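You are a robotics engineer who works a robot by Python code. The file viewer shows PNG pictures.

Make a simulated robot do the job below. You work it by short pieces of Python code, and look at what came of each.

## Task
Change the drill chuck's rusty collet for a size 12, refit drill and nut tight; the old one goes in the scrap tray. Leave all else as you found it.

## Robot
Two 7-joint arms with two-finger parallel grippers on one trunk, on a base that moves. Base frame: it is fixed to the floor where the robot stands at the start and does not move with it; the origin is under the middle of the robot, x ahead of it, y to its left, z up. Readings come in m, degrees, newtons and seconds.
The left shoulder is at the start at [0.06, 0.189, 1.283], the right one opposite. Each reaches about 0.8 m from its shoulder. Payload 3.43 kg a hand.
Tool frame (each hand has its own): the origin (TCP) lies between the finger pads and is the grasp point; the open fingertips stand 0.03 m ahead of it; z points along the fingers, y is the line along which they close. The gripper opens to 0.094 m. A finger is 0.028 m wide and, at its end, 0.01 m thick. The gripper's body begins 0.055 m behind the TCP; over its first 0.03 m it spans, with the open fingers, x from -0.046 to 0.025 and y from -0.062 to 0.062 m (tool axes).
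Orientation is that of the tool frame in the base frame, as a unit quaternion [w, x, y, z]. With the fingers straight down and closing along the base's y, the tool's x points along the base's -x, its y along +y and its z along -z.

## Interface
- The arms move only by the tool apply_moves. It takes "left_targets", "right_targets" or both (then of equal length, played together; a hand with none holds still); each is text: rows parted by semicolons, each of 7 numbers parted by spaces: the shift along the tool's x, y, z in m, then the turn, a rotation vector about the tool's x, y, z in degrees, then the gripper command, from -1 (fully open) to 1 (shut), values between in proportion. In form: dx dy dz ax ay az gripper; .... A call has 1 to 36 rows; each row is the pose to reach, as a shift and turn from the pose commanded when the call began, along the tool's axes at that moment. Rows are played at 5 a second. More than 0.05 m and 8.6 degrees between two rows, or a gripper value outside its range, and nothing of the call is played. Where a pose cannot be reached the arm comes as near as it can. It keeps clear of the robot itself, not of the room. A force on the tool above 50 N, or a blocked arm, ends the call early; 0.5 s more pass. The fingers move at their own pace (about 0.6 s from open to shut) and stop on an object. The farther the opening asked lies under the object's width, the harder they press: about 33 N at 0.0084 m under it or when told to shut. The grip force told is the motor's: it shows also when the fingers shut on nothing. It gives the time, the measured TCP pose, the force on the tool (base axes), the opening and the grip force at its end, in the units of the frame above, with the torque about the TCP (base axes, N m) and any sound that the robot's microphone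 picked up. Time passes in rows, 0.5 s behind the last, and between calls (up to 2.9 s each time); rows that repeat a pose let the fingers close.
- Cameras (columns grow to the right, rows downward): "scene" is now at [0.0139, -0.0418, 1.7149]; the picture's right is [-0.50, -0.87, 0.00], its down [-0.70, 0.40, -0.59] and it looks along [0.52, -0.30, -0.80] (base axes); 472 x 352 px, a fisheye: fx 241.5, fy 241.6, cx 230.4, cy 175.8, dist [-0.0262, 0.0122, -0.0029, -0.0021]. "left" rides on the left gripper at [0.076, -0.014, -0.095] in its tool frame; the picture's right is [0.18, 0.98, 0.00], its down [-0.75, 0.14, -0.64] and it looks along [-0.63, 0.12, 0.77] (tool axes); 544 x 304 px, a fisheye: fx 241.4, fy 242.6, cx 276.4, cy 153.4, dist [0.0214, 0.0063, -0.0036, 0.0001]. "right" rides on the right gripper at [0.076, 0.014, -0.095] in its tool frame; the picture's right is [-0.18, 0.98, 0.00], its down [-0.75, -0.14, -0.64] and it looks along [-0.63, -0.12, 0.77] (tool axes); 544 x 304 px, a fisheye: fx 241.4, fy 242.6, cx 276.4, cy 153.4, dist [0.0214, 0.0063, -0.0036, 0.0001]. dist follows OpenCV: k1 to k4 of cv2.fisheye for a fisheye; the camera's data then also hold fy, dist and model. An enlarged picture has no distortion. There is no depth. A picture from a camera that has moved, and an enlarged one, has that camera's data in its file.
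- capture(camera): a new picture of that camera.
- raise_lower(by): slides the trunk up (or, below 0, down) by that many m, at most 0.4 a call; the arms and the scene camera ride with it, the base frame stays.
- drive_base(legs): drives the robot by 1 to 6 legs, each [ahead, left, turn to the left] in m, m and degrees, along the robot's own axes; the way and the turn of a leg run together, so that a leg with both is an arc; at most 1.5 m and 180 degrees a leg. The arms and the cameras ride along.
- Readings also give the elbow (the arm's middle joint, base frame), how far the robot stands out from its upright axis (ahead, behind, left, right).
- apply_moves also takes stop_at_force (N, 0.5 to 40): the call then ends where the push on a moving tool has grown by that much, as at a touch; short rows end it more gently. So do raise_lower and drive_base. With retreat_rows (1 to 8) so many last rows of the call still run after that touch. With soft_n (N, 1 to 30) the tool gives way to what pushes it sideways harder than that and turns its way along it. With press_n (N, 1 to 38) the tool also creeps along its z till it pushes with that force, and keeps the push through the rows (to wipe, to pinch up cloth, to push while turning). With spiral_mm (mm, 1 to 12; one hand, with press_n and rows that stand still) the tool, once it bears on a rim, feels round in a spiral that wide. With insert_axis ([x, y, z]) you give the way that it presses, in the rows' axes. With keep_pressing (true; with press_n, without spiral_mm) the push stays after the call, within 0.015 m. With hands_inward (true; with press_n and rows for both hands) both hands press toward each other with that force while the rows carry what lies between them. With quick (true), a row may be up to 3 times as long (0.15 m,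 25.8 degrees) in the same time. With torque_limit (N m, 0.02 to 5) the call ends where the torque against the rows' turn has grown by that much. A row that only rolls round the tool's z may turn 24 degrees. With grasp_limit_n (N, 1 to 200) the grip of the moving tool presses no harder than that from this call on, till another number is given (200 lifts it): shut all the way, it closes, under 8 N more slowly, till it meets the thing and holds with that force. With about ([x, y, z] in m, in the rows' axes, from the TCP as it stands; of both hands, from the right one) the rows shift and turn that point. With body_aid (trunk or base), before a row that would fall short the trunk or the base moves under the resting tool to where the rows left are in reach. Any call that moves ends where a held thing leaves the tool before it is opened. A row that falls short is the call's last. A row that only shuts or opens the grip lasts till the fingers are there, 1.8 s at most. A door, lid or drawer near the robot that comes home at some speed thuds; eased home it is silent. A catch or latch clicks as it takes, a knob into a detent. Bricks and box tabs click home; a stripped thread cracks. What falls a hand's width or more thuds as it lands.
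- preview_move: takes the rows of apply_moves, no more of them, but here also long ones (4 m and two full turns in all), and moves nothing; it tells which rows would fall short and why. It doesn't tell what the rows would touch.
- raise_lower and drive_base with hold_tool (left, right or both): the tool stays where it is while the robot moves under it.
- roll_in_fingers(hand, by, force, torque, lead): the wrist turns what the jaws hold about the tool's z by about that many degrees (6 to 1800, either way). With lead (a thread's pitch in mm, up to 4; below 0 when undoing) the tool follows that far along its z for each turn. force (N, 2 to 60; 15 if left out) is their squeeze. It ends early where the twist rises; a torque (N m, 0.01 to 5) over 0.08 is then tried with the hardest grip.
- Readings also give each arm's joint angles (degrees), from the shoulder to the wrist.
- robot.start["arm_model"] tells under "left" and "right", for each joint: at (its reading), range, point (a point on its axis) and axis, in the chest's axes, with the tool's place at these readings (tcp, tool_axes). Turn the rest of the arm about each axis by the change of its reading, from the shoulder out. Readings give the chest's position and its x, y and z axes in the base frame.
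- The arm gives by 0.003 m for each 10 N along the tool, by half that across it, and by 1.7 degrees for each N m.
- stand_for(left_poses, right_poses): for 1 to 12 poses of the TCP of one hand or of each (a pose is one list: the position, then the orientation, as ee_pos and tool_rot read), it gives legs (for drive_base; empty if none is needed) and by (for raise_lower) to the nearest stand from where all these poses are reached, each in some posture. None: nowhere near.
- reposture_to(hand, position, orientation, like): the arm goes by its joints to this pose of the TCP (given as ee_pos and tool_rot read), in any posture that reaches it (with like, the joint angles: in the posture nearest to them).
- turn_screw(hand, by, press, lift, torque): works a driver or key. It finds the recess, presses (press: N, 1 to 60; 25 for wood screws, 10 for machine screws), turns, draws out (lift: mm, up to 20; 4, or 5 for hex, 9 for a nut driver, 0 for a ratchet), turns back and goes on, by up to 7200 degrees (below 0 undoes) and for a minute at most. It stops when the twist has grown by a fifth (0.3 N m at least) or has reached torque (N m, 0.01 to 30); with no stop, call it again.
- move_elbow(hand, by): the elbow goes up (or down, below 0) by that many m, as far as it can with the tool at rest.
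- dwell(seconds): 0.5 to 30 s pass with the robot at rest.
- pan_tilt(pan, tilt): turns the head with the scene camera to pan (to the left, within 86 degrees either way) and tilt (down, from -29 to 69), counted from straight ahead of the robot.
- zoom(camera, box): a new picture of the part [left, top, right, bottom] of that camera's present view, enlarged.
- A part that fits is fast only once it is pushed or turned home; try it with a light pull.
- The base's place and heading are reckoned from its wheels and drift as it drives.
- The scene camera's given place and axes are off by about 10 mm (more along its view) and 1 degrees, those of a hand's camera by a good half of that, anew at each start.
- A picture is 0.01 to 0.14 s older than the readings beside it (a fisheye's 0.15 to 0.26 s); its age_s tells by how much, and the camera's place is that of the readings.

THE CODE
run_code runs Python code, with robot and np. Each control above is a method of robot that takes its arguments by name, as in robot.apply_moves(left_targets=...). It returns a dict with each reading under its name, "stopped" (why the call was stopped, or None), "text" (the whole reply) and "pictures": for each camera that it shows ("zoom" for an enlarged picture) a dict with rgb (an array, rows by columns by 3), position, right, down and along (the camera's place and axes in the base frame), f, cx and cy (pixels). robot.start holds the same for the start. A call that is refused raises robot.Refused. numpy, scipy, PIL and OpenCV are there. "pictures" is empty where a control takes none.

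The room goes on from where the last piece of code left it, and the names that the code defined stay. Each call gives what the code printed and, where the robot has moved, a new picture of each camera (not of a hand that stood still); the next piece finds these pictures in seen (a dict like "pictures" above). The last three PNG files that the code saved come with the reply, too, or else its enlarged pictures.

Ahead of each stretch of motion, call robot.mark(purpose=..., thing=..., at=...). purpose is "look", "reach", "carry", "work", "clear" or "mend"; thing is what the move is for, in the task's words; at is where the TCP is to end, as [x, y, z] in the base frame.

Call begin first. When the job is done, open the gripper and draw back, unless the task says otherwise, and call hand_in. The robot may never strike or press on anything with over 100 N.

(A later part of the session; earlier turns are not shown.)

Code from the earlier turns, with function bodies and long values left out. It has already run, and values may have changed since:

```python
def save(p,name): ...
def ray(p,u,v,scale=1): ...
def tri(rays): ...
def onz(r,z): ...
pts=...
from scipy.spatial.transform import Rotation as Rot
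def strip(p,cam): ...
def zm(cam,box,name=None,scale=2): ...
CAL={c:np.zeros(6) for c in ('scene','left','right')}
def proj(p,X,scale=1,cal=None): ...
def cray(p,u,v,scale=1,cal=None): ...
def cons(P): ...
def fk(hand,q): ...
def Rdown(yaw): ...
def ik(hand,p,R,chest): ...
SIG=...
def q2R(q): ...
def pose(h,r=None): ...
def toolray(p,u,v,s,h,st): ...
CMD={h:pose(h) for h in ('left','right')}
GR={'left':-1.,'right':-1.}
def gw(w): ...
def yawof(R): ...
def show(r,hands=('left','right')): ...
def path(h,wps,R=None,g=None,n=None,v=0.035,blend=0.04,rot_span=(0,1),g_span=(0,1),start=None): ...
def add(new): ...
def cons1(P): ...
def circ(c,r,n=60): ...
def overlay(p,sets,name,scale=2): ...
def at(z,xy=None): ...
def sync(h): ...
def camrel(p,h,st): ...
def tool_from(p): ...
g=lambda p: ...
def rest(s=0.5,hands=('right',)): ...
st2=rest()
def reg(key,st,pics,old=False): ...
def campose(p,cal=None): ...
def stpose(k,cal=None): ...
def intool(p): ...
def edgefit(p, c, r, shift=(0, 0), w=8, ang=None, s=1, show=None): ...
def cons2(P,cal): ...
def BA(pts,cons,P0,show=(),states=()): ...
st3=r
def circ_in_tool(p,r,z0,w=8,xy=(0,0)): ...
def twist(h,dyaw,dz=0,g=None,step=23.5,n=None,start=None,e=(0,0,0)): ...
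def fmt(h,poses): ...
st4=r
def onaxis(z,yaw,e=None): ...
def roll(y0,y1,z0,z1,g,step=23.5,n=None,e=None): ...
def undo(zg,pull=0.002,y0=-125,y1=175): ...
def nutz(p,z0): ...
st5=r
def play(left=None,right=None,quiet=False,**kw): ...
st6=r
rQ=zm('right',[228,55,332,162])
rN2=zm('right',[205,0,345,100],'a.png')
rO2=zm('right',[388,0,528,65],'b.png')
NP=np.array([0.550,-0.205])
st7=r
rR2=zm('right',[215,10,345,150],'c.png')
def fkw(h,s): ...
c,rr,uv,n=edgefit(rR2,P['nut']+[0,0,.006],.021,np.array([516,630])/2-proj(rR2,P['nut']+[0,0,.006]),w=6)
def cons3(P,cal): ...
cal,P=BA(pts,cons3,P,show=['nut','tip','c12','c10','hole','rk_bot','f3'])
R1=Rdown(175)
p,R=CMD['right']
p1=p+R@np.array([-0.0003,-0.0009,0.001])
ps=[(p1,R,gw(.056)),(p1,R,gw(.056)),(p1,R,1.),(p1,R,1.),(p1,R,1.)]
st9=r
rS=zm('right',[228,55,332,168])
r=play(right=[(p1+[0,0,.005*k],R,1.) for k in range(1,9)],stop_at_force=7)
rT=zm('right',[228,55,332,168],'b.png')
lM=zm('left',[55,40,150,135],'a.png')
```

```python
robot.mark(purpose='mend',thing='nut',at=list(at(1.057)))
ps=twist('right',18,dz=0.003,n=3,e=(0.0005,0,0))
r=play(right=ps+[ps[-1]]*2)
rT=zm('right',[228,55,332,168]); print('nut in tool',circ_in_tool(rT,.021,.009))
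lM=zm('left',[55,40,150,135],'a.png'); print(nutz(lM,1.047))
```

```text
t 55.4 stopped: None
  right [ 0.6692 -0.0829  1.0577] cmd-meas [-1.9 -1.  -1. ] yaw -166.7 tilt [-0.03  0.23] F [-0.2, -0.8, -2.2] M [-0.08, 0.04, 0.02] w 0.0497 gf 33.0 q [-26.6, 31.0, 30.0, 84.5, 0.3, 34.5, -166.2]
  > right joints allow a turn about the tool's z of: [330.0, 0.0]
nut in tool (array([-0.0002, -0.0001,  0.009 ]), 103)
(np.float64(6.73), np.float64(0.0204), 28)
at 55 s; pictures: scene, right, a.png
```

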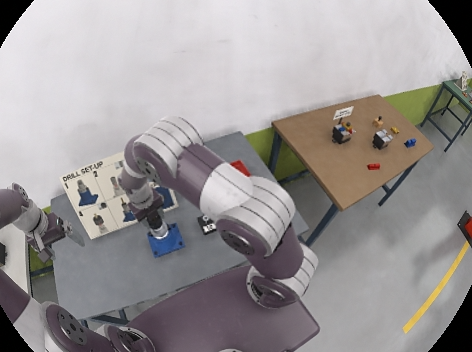

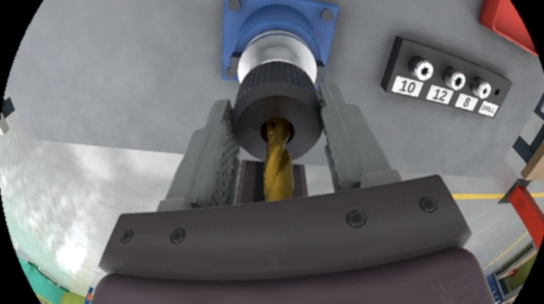

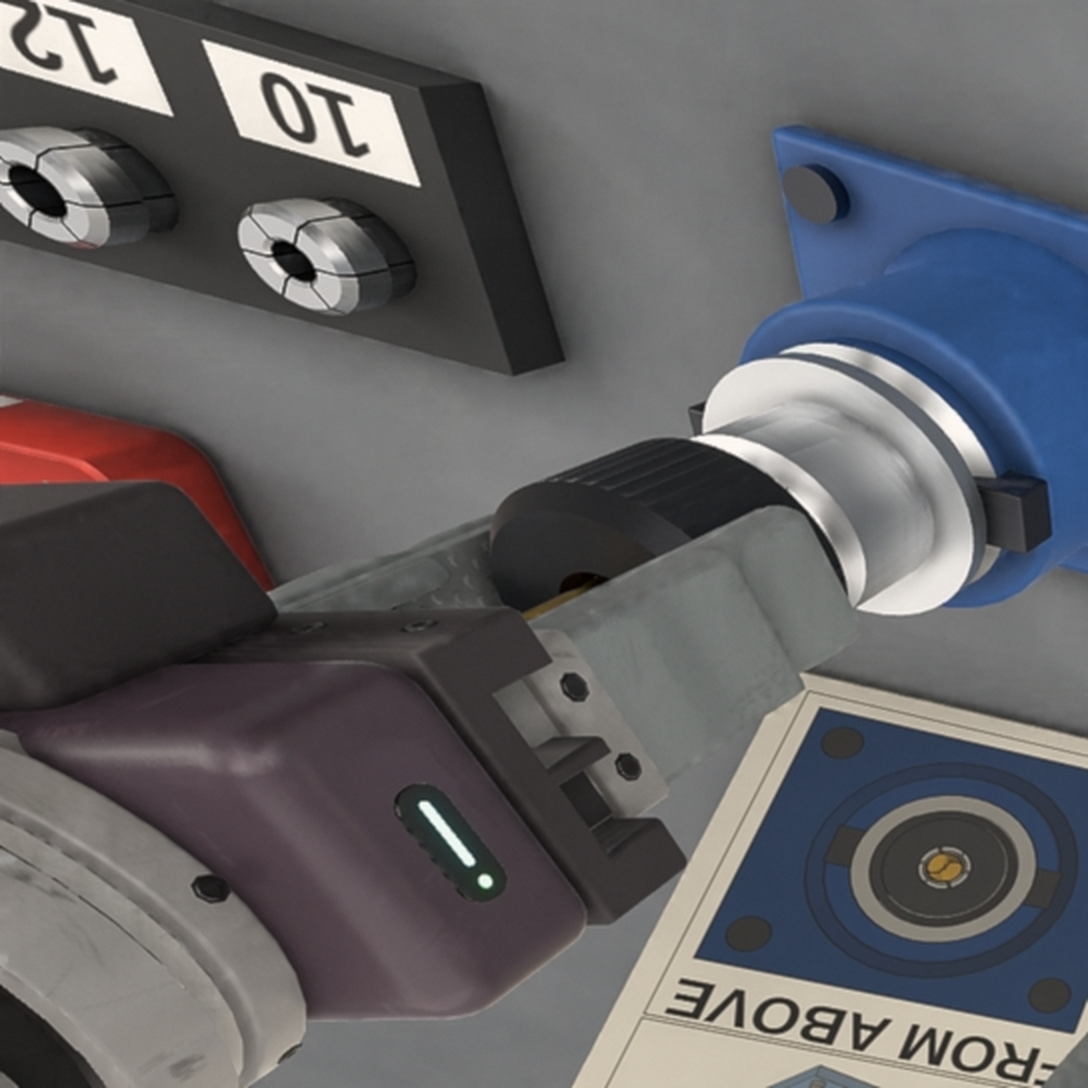

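```python
p1,R=CMD['right']; print(fkw('right',st9)[0],fkw('right',r)[0])
robot.mark(purpose='carry',thing='nut',at=[0.55,-0.205,0.90])
r=play(right=[(p1+[0,0,.005*k],R,1.) for k in range(1,9)],stop_at_force=7)
print(fkw('right',r)[0])
rT=zm('right',[228,55,332,168],'b.png'); print('nut in tool',circ_in_tool(rT,.021,.009))
lM=zm('left',[55,40,150,135],'a.png')
```

```text
[ 0.6637 -0.0832  1.054 ] [ 0.6628 -0.0828  1.0577]
t 58.0 stopped: None
  right [ 0.6685 -0.0823  1.0949] cmd-meas [-1.2 -1.6  1.8] yaw -166.8 tilt [-0.04  0.34] F [-0.4, -0.1, -2.8] M [-0.02, 0.01, 0.0] w 0.0497 gf 32.4 q [-26.7, 26.7, 27.9, 85.9, 0.4, 39.3, -166.1]
  > right joints allow a turn about the tool's z of: [330.0, 0.0]
[ 0.6633 -0.0814  1.0972]
nut in tool (array([-0.0002, -0.0001,  0.009 ]), 113)
at 58 s; pictures: scene, right, b.png, a.png
```

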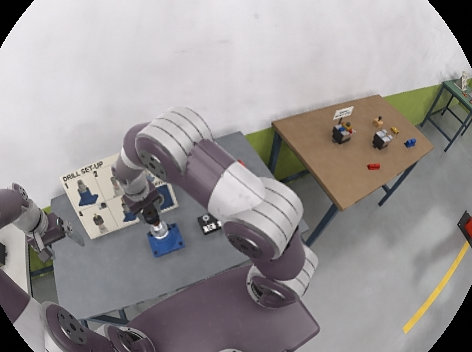

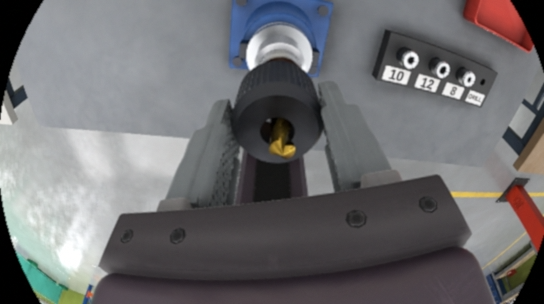

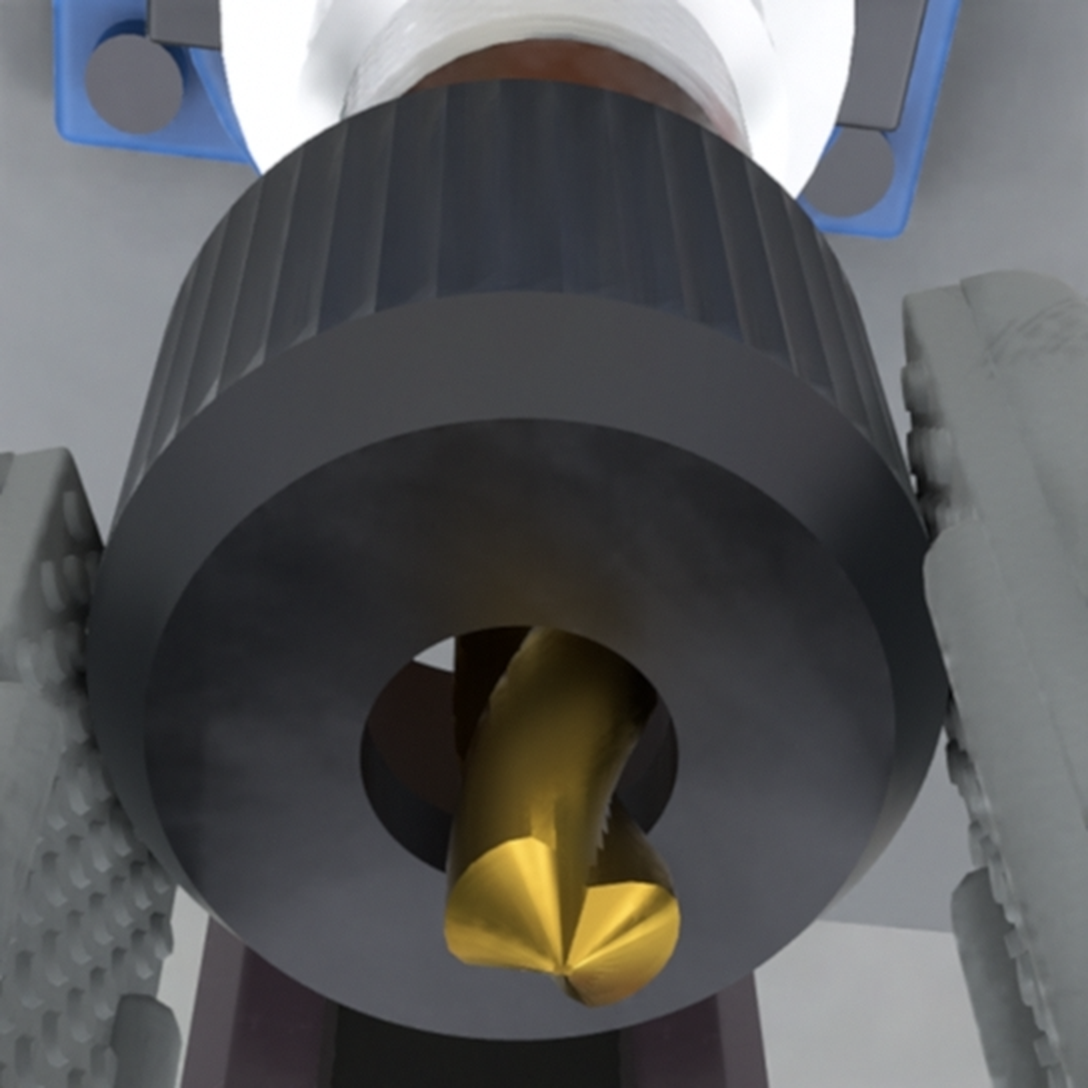

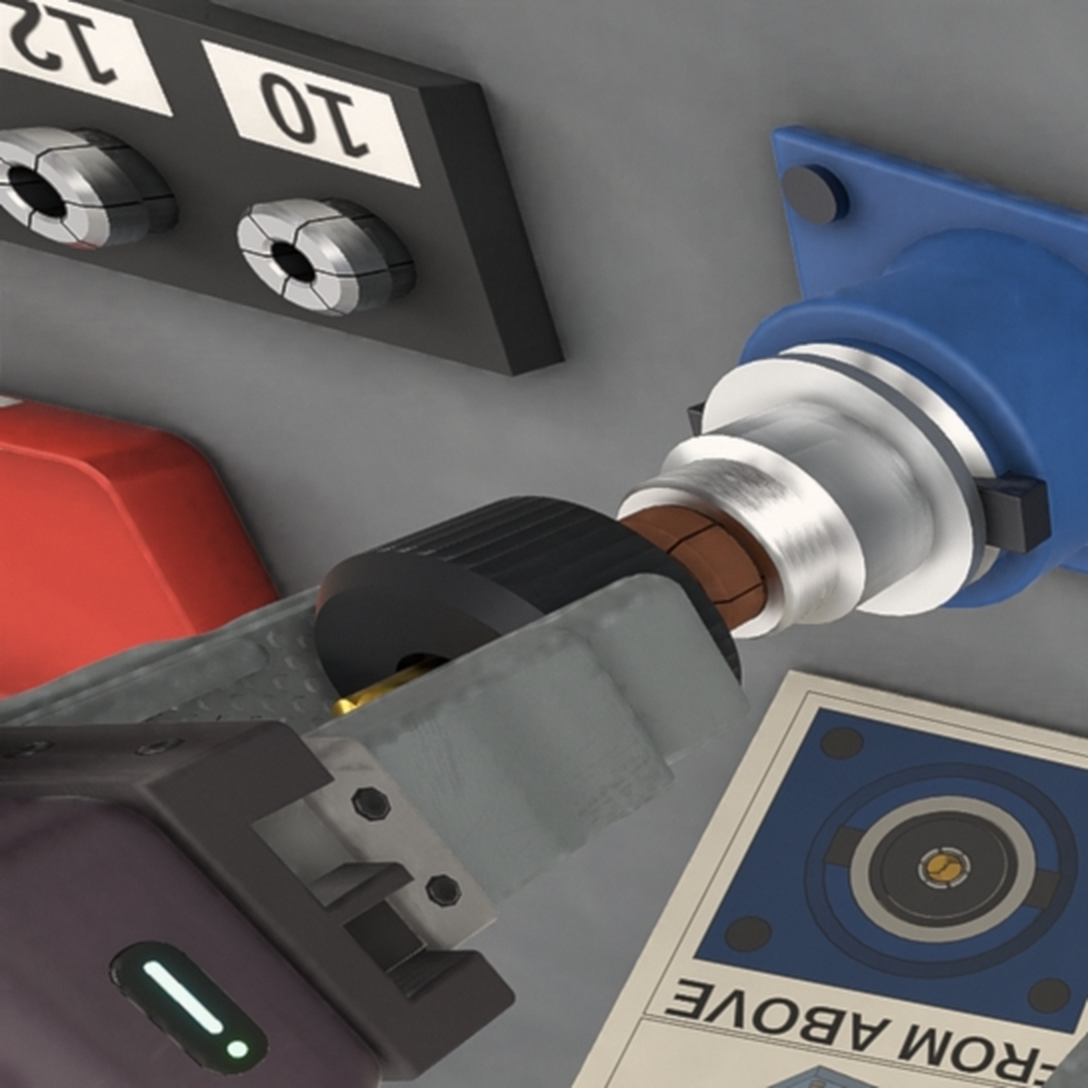

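```python
p1,R=CMD['right']; p2=p1+[0,-0.0013,0]
r=play(right=[(p2+[0,0,.005*k],R,1.) for k in range(1,7)],stop_at_force=6)
assert not r['stopped']
up=[(np.r_[p2[:2],z],R,1.) for z in (1.135,1.148,1.162)]
over=path('right',[np.r_[p2[:2],1.178],np.r_[NP,1.15],np.r_[NP,0.909]],Rdown(85),v=0.036,blend=[.01,.09],start=up[-1],rot_span=(0.03,0.95))
r=play(right=up+over)
assert not r['stopped']
r=play(right=path('right',[np.r_[NP,0.890]],n=8),stop_at_force=4)
rT=zm('right',[228,55,332,168]); print('nut in tool',circ_in_tool(rT,.021,.009))
lM=zm('left',[60,45,150,125],'a.png')
sM=zm('scene',[135,198,197,260],'b.png')
```

```text
t 59.7 stopped: None
  right [ 0.6684 -0.0848  1.1258] cmd-meas [-1.1 -0.4  0.9] yaw -166.8 tilt [-0.04  0.34] F [0.8, -0.1, -2.1] M [0.0, 0.02, 0.01] w 0.0497 gf 33.3 q [-26.4, 23.6, 26.2, 86.8, 0.4, 43.3, -166.3]
  > right joints allow a turn about the tool's z of: [330.0, 0.0]
t 64.6 stopped: None
  right [ 0.5527 -0.2052  0.9072] cmd-meas [-2.7  0.2  1.8] yaw 84.9 tilt [-0.15  0.33] F [0.1, 0.1, -2.6] M [0.04, 0.01, 0.03] w 0.0497 gf 32.7 q [-14.4, 35.0, 52.5, 96.6, -5.1, -4.1, -64.8]
  > right joints allow a turn about the tool's z of: [360.0, -260.0]
t 66.4 stopped: stopped in row 7 (right hand): the force on the tool changed by as much as was asked; the commanded pose now lies on the row's line, as far along as the tool got
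  right [ 0.5505 -0.2041  0.8955] cmd-meas [-0.5 -0.9  0. ] yaw 84.9 tilt [-0.15  0.33] F [-1.1, 0.4, -2.0] M [0.01, 0.01, 0.01] w 0.0497 gf 32.9 q [-14.8, 37.0, 53.2, 94.7, -4.3, -5.0, -65.3]
  > right joints allow a turn about the tool's z of: [360.0, -260.0]
  > stopped in row 7 (right hand): the force on the tool changed by as much as was asked; the commanded pose now lies on the row's line, as far along as the tool got
nut in tool (array([-0.0002, -0.0001,  0.0091]), 104)
at 66 s; pictures: scene, right, a.png, b.png
```

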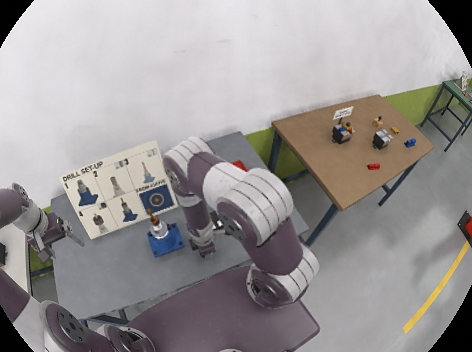

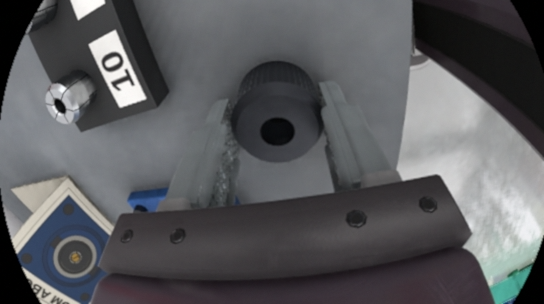

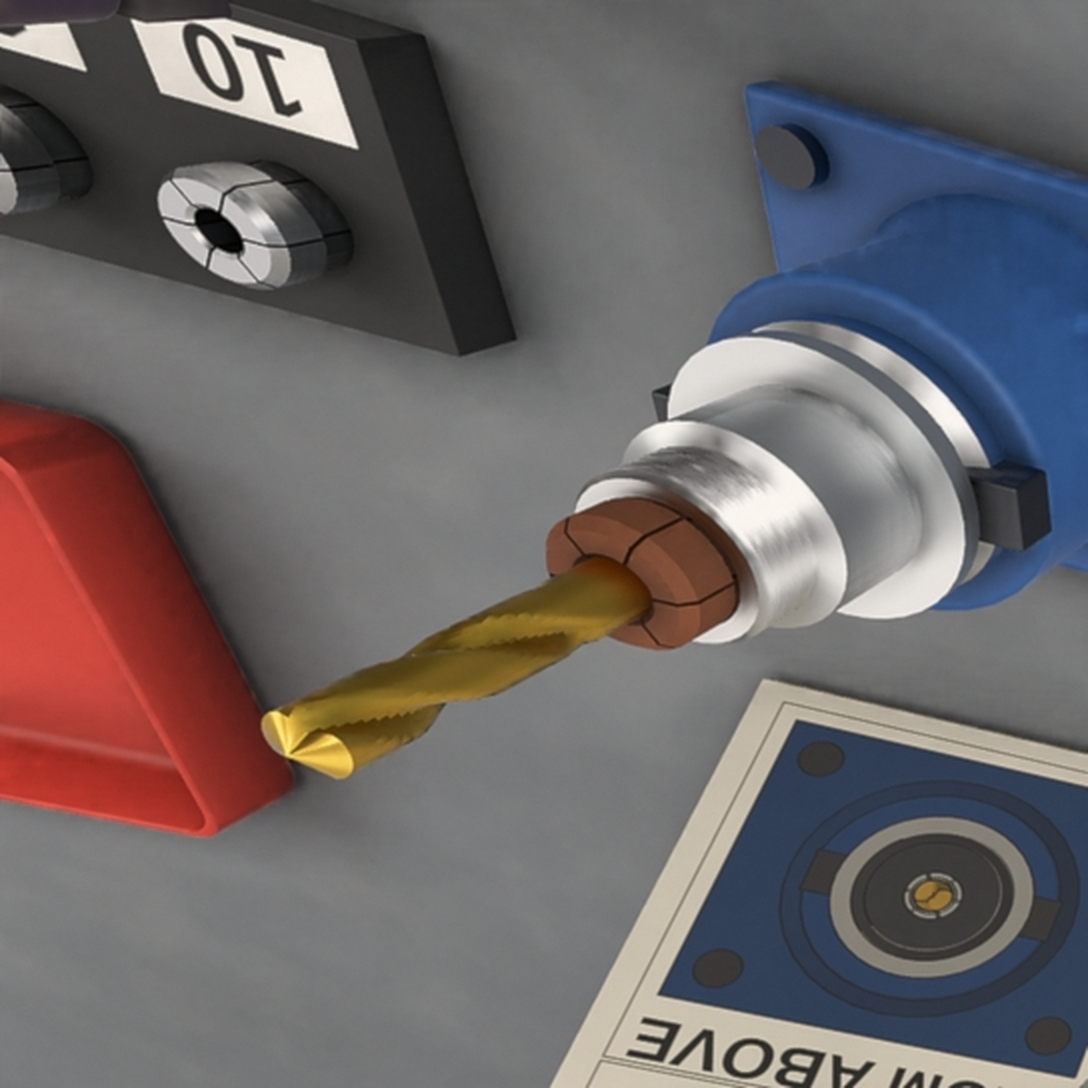

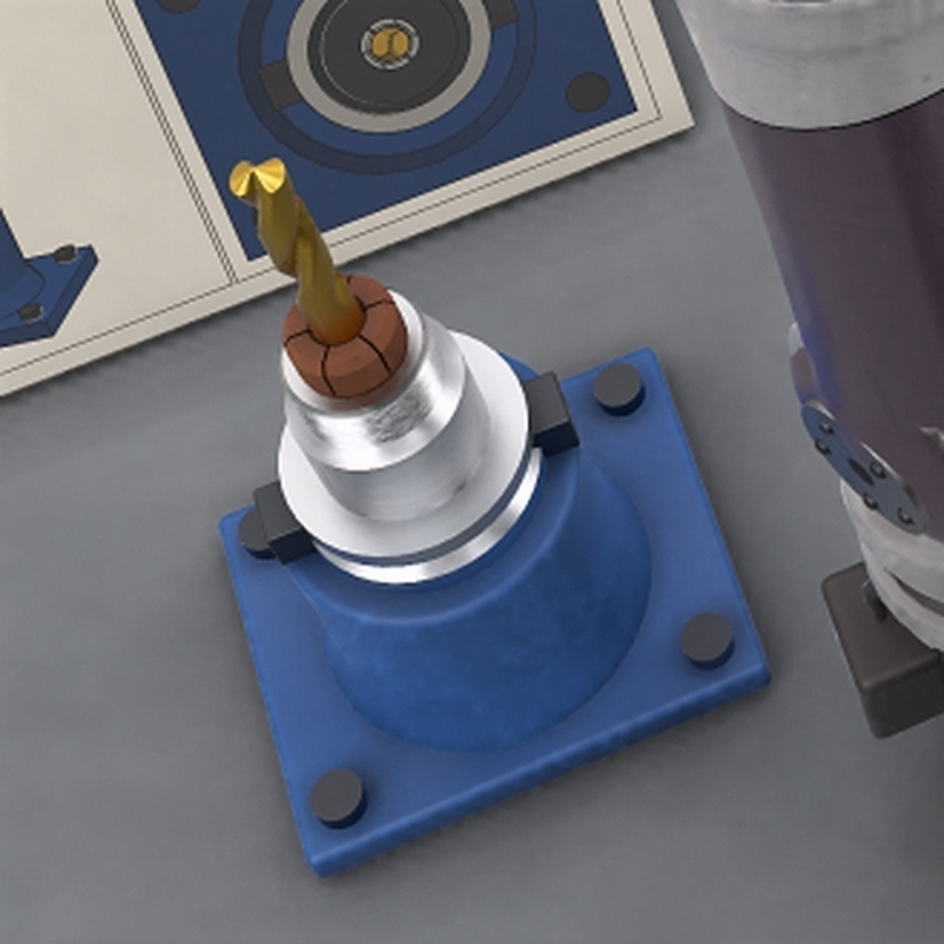

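```python
lM['st']='L2'; lM0=lM; Zv=np.array([0,0,1.]); C0=np.r_[P['nut'][:2],0]
print('tip',tri([cray(lM,290,753,2),(P['nut'],Zv)]))
overlay(lM,[circ(C0+Zv*1.034,.012),circ(C0+Zv*1.031,.0145),circ(C0+Zv*1.020,.0145),circ(C0+Zv*1.019,.018),circ(C0+Zv*1.002,.021)],'a.png')
NUT_BENCH=(CMD['right'][0].copy(),CMD['right'][1]); st_nb=r
p,R=CMD['right']; p1=p-[0,0,.0006]; W=np.array([0.575,-0.25,1.06])
robot.mark(purpose='clear',thing='nut',at=list(W))
ps=[(p1,R,1.),(p1,R,gw(.066))]
ps+=path('right',[p1+[0,0,.06],W],g=gw(.044),start=ps[-1],blend=.03,g_span=(.5,1),v=.04)
r=play(right=ps)
robot.mark(purpose='reach',thing='drill',at=list(at(1.095)))
ps=path('left',[at(1.185),at(1.15)],Rdown(0),gw(.034),blend=.035,v=.04)
st10=play(left=ps+[ps[-1]]*2)
lN=zm('left',[215,0,335,125],'b.png')
```

```text
tip (array([ 0.6675, -0.0846,  1.106 ]), [0.0001, 0.0001])
t 68.6 stopped: None
  right [ 0.576 -0.25   1.06 ] cmd-meas [-1.  0.  0.] yaw 85.1 tilt [0.09 0.24] F [-0.4, -1.2, -0.3] M [-0.02, -0.01, -0.01] w 0.0445 gf 0.0 q [-4.7, 7.2, 43.6, 111.0, 1.1, 17.9, -80.8]
  > right joints allow a turn about the tool's z of: [250.0, -90.0]
t 71.5 stopped: None
  left [ 0.6684 -0.0839  1.1513] cmd-meas [-0.9 -0.8 -1.3] yaw 0.2 tilt [ 0.   -0.11] F [-0.2, -0.5, 0.9] M [-0.01, 0.05, 0.01] w 0.0338 gf 0.1 q [-26.6, 31.2, 4.9, 99.3, 0.1, 44.4, 26.1]
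  > left joints allow a turn about the tool's z of: [200.0, -140.0]
at 72 s; pictures: scene, right, left, a.png, b.png
```

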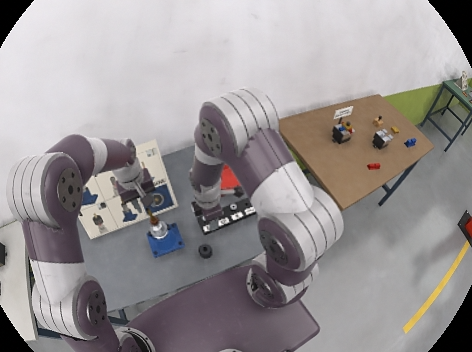

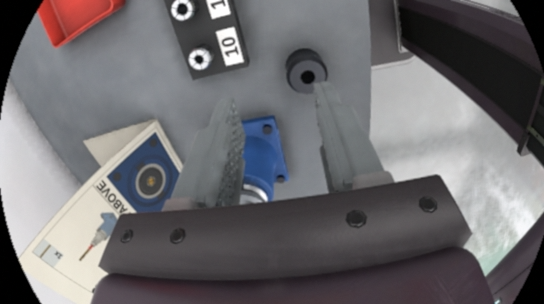

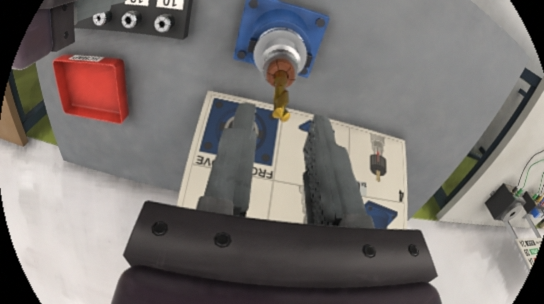

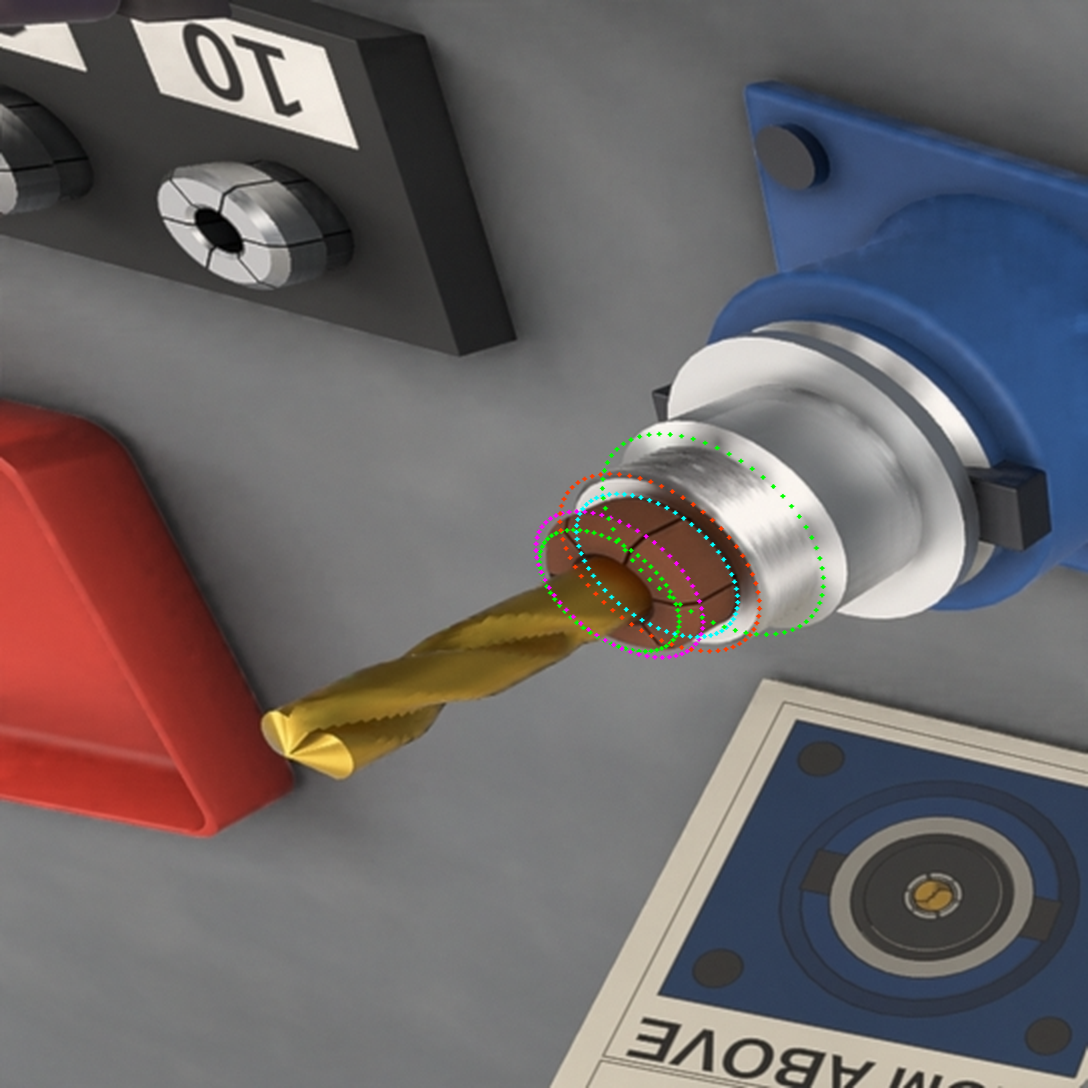

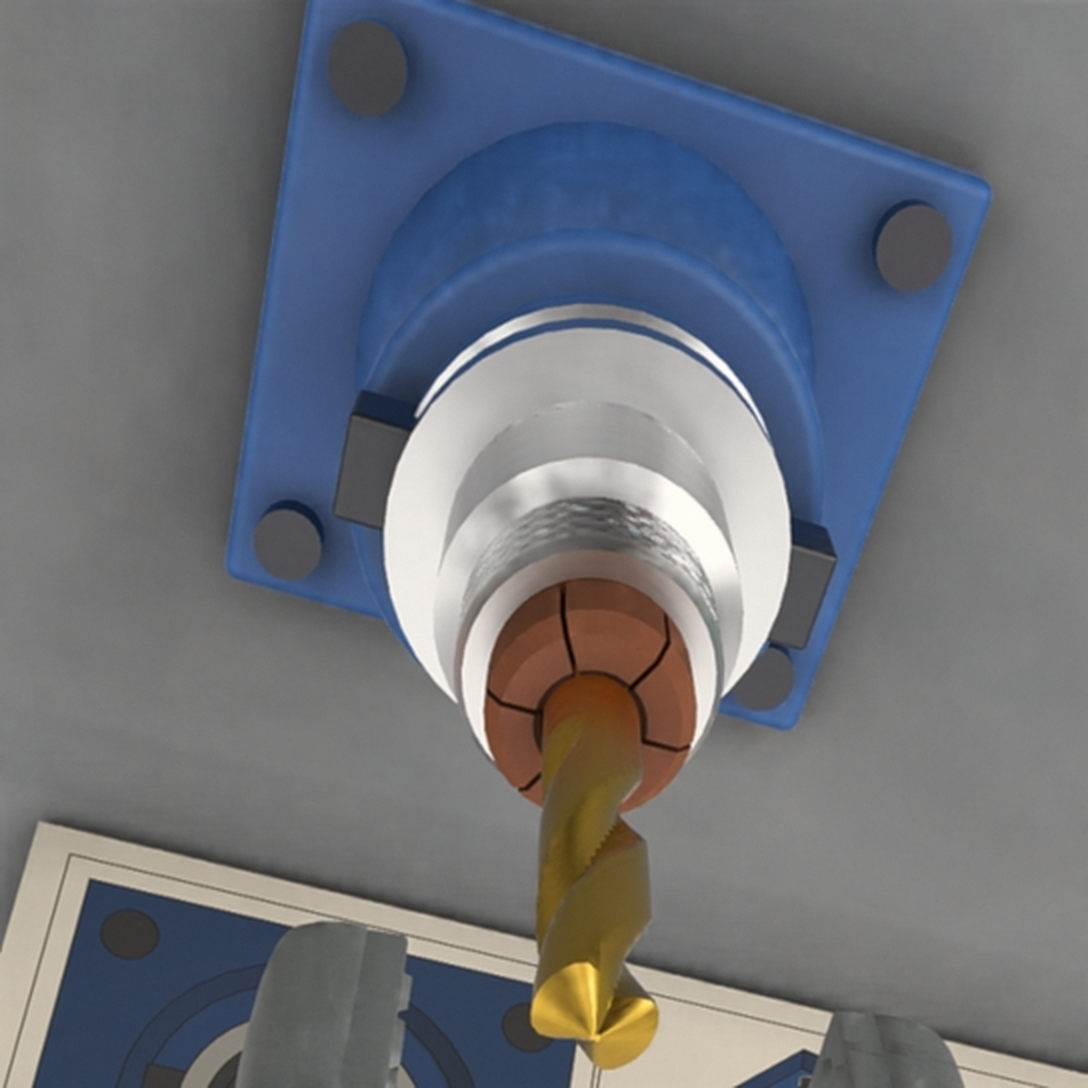

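```python
reg('L3',st10,[lN])
add({'bNR':[(lN,367,68,2)],'bNL':[(lN,915,246,2)],'bFR':[(lN,287,544,2)],'tip':[(lN,596,1038,2),(lM0,290,753,2)],'key1':[(lN,834,558,2)],'key2':[(lN,806,646,2)],'key4':[(lN,353,415,2)],'key3':[(lN,334,515,2)]})
cal,P=BA(pts,cons3,P,show=['nut','tip','c12','rk_bot','f3']); CAL.update(cal)
t,R=stpose('L3'); print('left true',t,np.degrees(R[:2,2]),yawof(R),'cmd',CMD['left'][0],'tip in tool',R.T@(P['tip']-t))
```

```text
outlier R0 tray1 4.1
  outlier L1 l10a 3.1
  outlier L1 bNR 3.0
  outlier L1 bFL 3.3
  outlier R6 l8b 3.5
  outlier R6 lDb 3.5
  outlier L0 key1 2.9
  outlier L3 key1 2.7
cost 150.40839491791218 707
scene [0.71 0.83 0.18] [-4.7 -8.  -6.9] +- [0.15 0.16 0.14] [2.3 2.1 1.9]
left [ 0.01 -0.21 -0.24] [-2.5 -4.8 -5.3] +- [0.08 0.08 0.07] [0.2 0.5 0.9]
right [0.09 0.14 0.29] [-1.   4.1  6.2] +- [0.06 0.08 0.07] [0.2 0.5 0.8]
odo [-0.   -0.    0.26] [-1.7 -1.   0. ] +- [0.01 0.01 0.09] [1.1 1.3 0.1]
S_ [-0.    0.   -0.02] [0.5 0.1 0.5] +- [0.11 0.12 0.12] [1.1 1.1 1.1]
L_ [-0.01 -0.01  0.08] [-0.2  0.3 -0.1] +- [0.07 0.09 0.08] [0.8 0.8 0.8]
R_ [ 0.02 -0.02 -0.06] [-0.1 -0.3  1.1] +- [0.08 0.09 0.08] [0.8 0.8 0.7]
S0 [-0.03 -0.02 -0.01] [-0.3 -0.  -0.4] +- [0.11 0.12 0.12] [1.1 1.1 1.1]
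L0 [ 0.01 -0.02 -0.01] [ 1.  -1.   0.1] +- [0.06 0.07 0.06] [0.5 0.5 0.5]
R0 [-0.05  0.06 -0.09] [ 1.5 -0.9 -1.3] +- [0.08 0.08 0.06] [0.7 0.7 0.5]
L1 [-0.08  0.01  0.02] [ 0.5  0.8 -0.9] +- [0.06 0.07 0.06] [0.6 0.6 0.6]
R1 [-0.08  0.01 -0.02] [0.5 1.7 0.3] +- [0.06 0.07 0.06] [0.4 0.5 0.4]
L2 [-0.03  0.07  0.01] [-0.5 -0.2  0.6] +- [0.08 0.07 0.08] [0.6 0.7 0.6]
R2 [ 0.04 -0.    0.01] [-1.4  0.2  0.3] +- [0.07 0.07 0.08] [0.4 0.4 0.5]
R6 [-0.04  0.07  0.12] [0.  0.6 0.6] +- [0.07 0.09 0.06] [0.5 0.4 0.5]
R7 [-0.01 -0.06 -0.03] [-0.7  0.2 -8.2] +- [0.08 0.08 0.08] [0.5 0.4 0.7]
L3 [ 0.06 -0.05 -0.06] [-0.7 -1.2 -0.9] +- [0.07 0.07 0.08] [0.5 0.4 0.6]
nut [ 0.6678 -0.0844  1.0397] [0.4 0.4 0.9]
tip [ 0.6675 -0.0848  1.1061] [0.4 0.4 0.9]
c12 [ 0.6571 -0.3239  0.8939] [0.6 0.7 1.1]
rk_bot [ 0.6169 -0.2307  0.8499] [0.5 0.5 1.1]
f3 [0.0137 0.0478 0.03  ] [0.1 0.2 0.7]
left true [ 0.667  -0.0853  1.1491] [ 0.083  -0.0681] 0.1355388977442596 cmd [ 0.6675 -0.0847  1.15  ] tip in tool [-0.0004  0.0006  0.043 ]
at 72 s; pictures: none, as the robot has not moved
```

```python
AX=np.array([0.6677,-0.0845])
pD=np.array([0.6678,-0.0843,1.095])
ps=path('left',[pD],g=gw(.024),v=.022)
r=play(left=ps+[ps[-1]]+[(pD,Rdown(0),1.)]*3); st11=r; DRILL_IN=CMD['left']
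lO=zm('left',[215,0,345,150],'a.png')
assert np.linalg.norm(r['left_wrist_force'])<9
robot.mark(purpose='carry',thing='drill',at=[0.62,0.13,1.18])
r=play(left=[(pD+[0,0,.005*k],Rdown(0),1.) for k in range(1,13)],stop_at_force=7); st12=r
lP=zm('left',[240,30,325,120],'b.png')
sM=zm('scene',[130,185,197,260],'c.png')
```

```text
t 73.7 stopped: None
  left [ 0.6706 -0.0844  1.0947] cmd-meas [-2.8  0.1  0.3] yaw 0.1 tilt [-0.11 -0.  ] F [-0.5, 1.4, 0.7] M [0.0, 0.02, -0.02] w 0.0113 gf 33.1 q [-26.7, 36.7, 8.2, 98.1, 0.0, 37.0, 26.2]
  > left joints allow a turn about the tool's z of: [200.0, -140.0]
t 76.5 stopped: None
  left [ 0.6682 -0.0825  1.1548] cmd-meas [-0.4 -1.8  0.2] yaw 0.1 tilt [ 0.11 -0.23] F [0.5, -2.0, -0.1] M [-0.2, -0.1, 0.02] w 0.0113 gf 33.1 q [-26.4, 30.4, 5.4, 98.9, 0.4, 45.0, 25.7]
  > left joints allow a turn about the tool's z of: [190.0, -140.0]
at 77 s; pictures: scene, left, a.png, b.png, c.png
```

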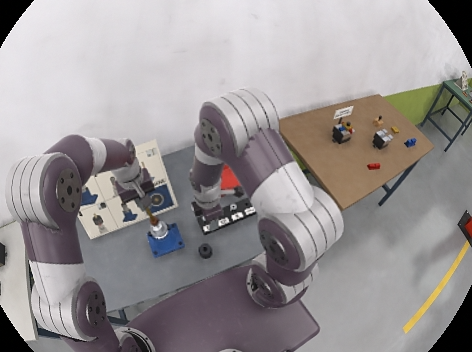

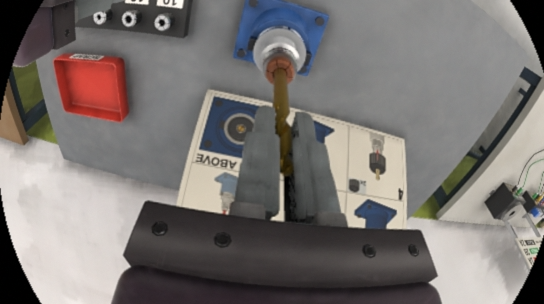

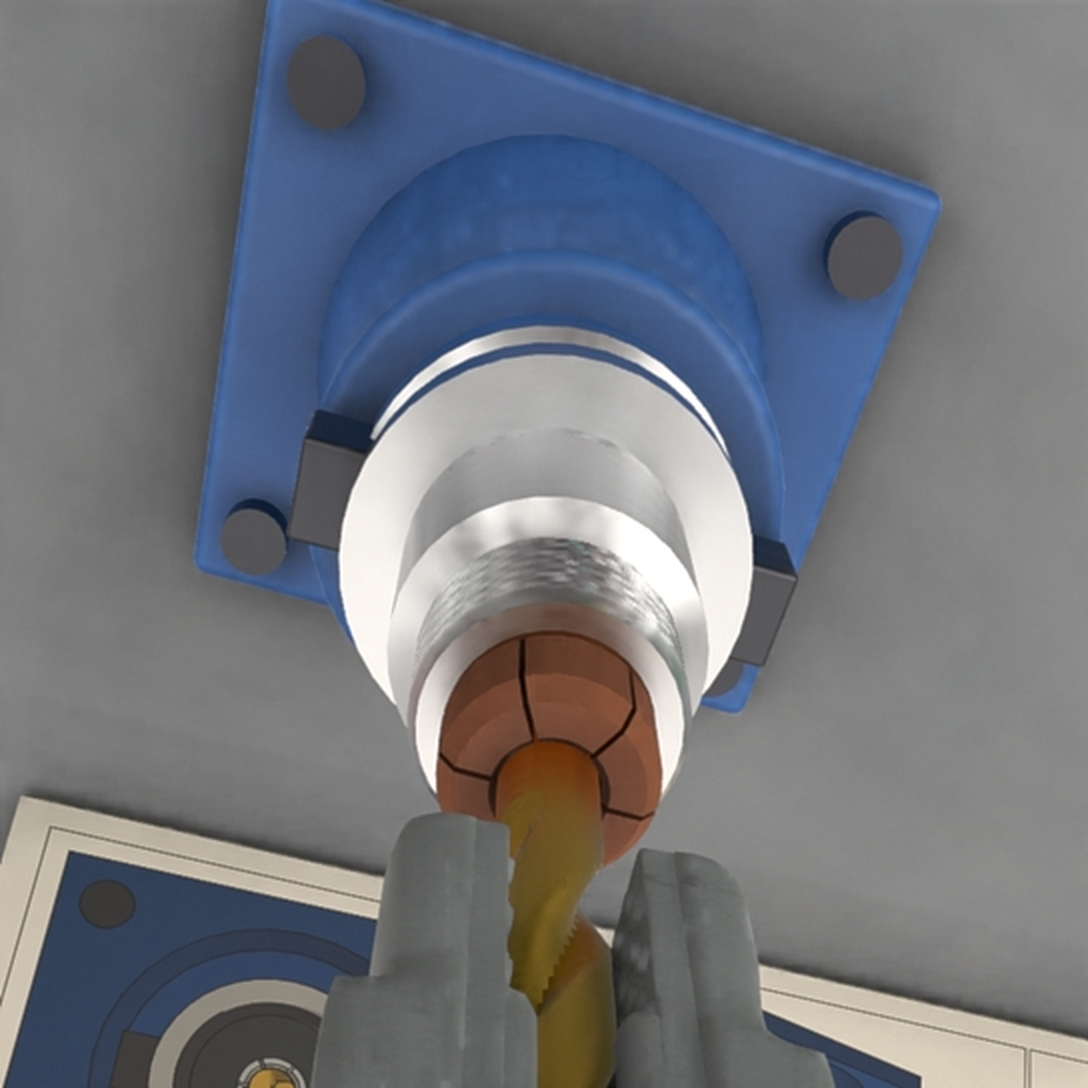

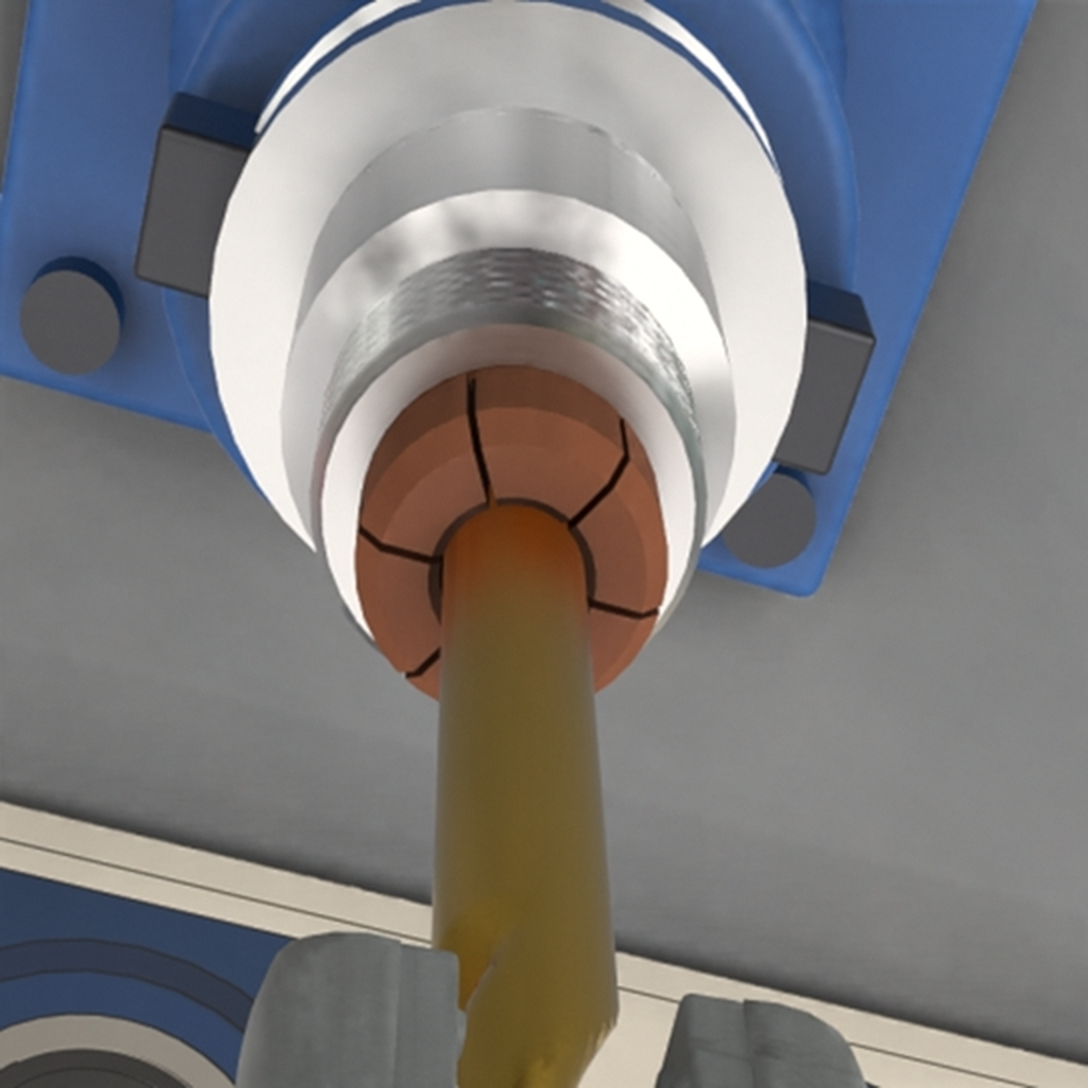

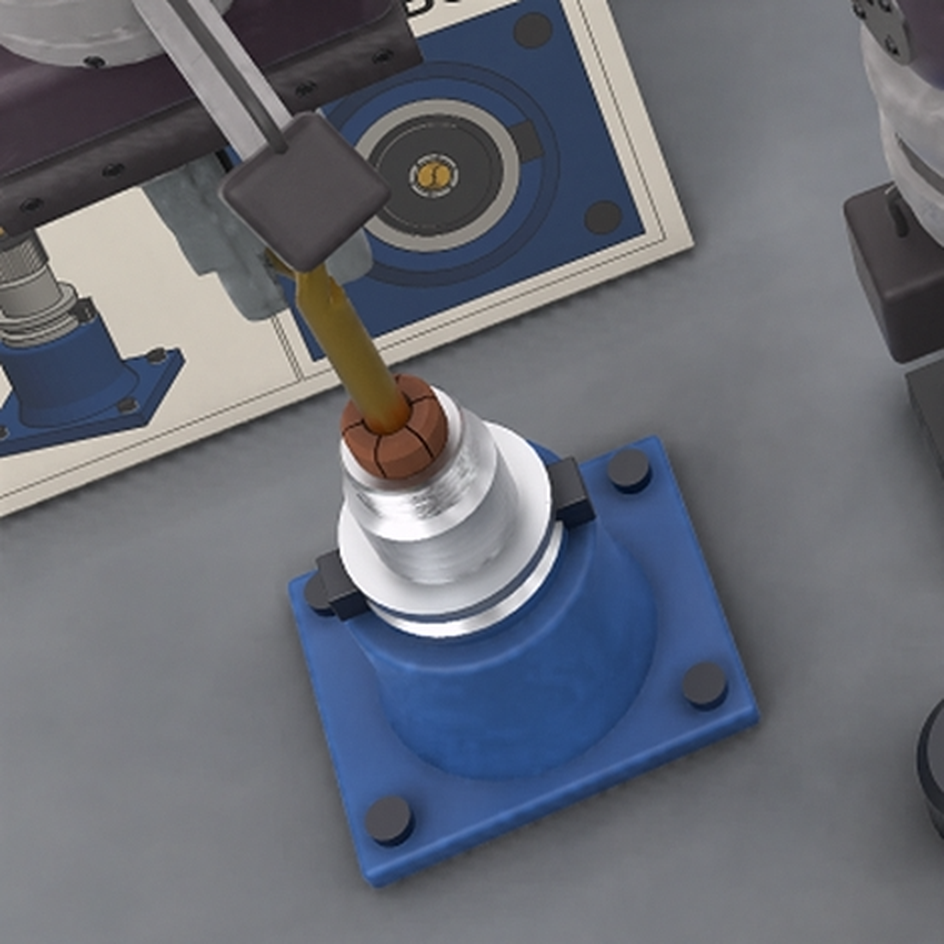

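```python
p,R=CMD['left']; p=p+[0,-0.0008,0]
ps=[(p+[0,0,.005*k],R,1.) for k in range(1,5)]
r=play(left=ps+[ps[-1]],stop_at_force=7); st13=r
lQ=zm('left',[240,20,325,120],'b.png'); lQ2=zm('left',[215,0,335,125],'a.png')
sM=zm('scene',[130,185,197,260],'c.png')
```

```text
t 77.7 stopped: None
  left [ 0.6686 -0.0834  1.1771] cmd-meas [-0.8 -1.7 -2.1] yaw 0.1 tilt [-0.11 -0.  ] F [0.7, 0.2, -1.5] M [0.03, 0.01, -0.01] w 0.0113 gf 32.8 q [-26.7, 29.0, 4.1, 98.1, 0.0, 48.8, 26.2]
  > left joints allow a turn about the tool's z of: [190.0, -140.0]
at 78 s; pictures: scene, left, b.png, a.png, c.png
```

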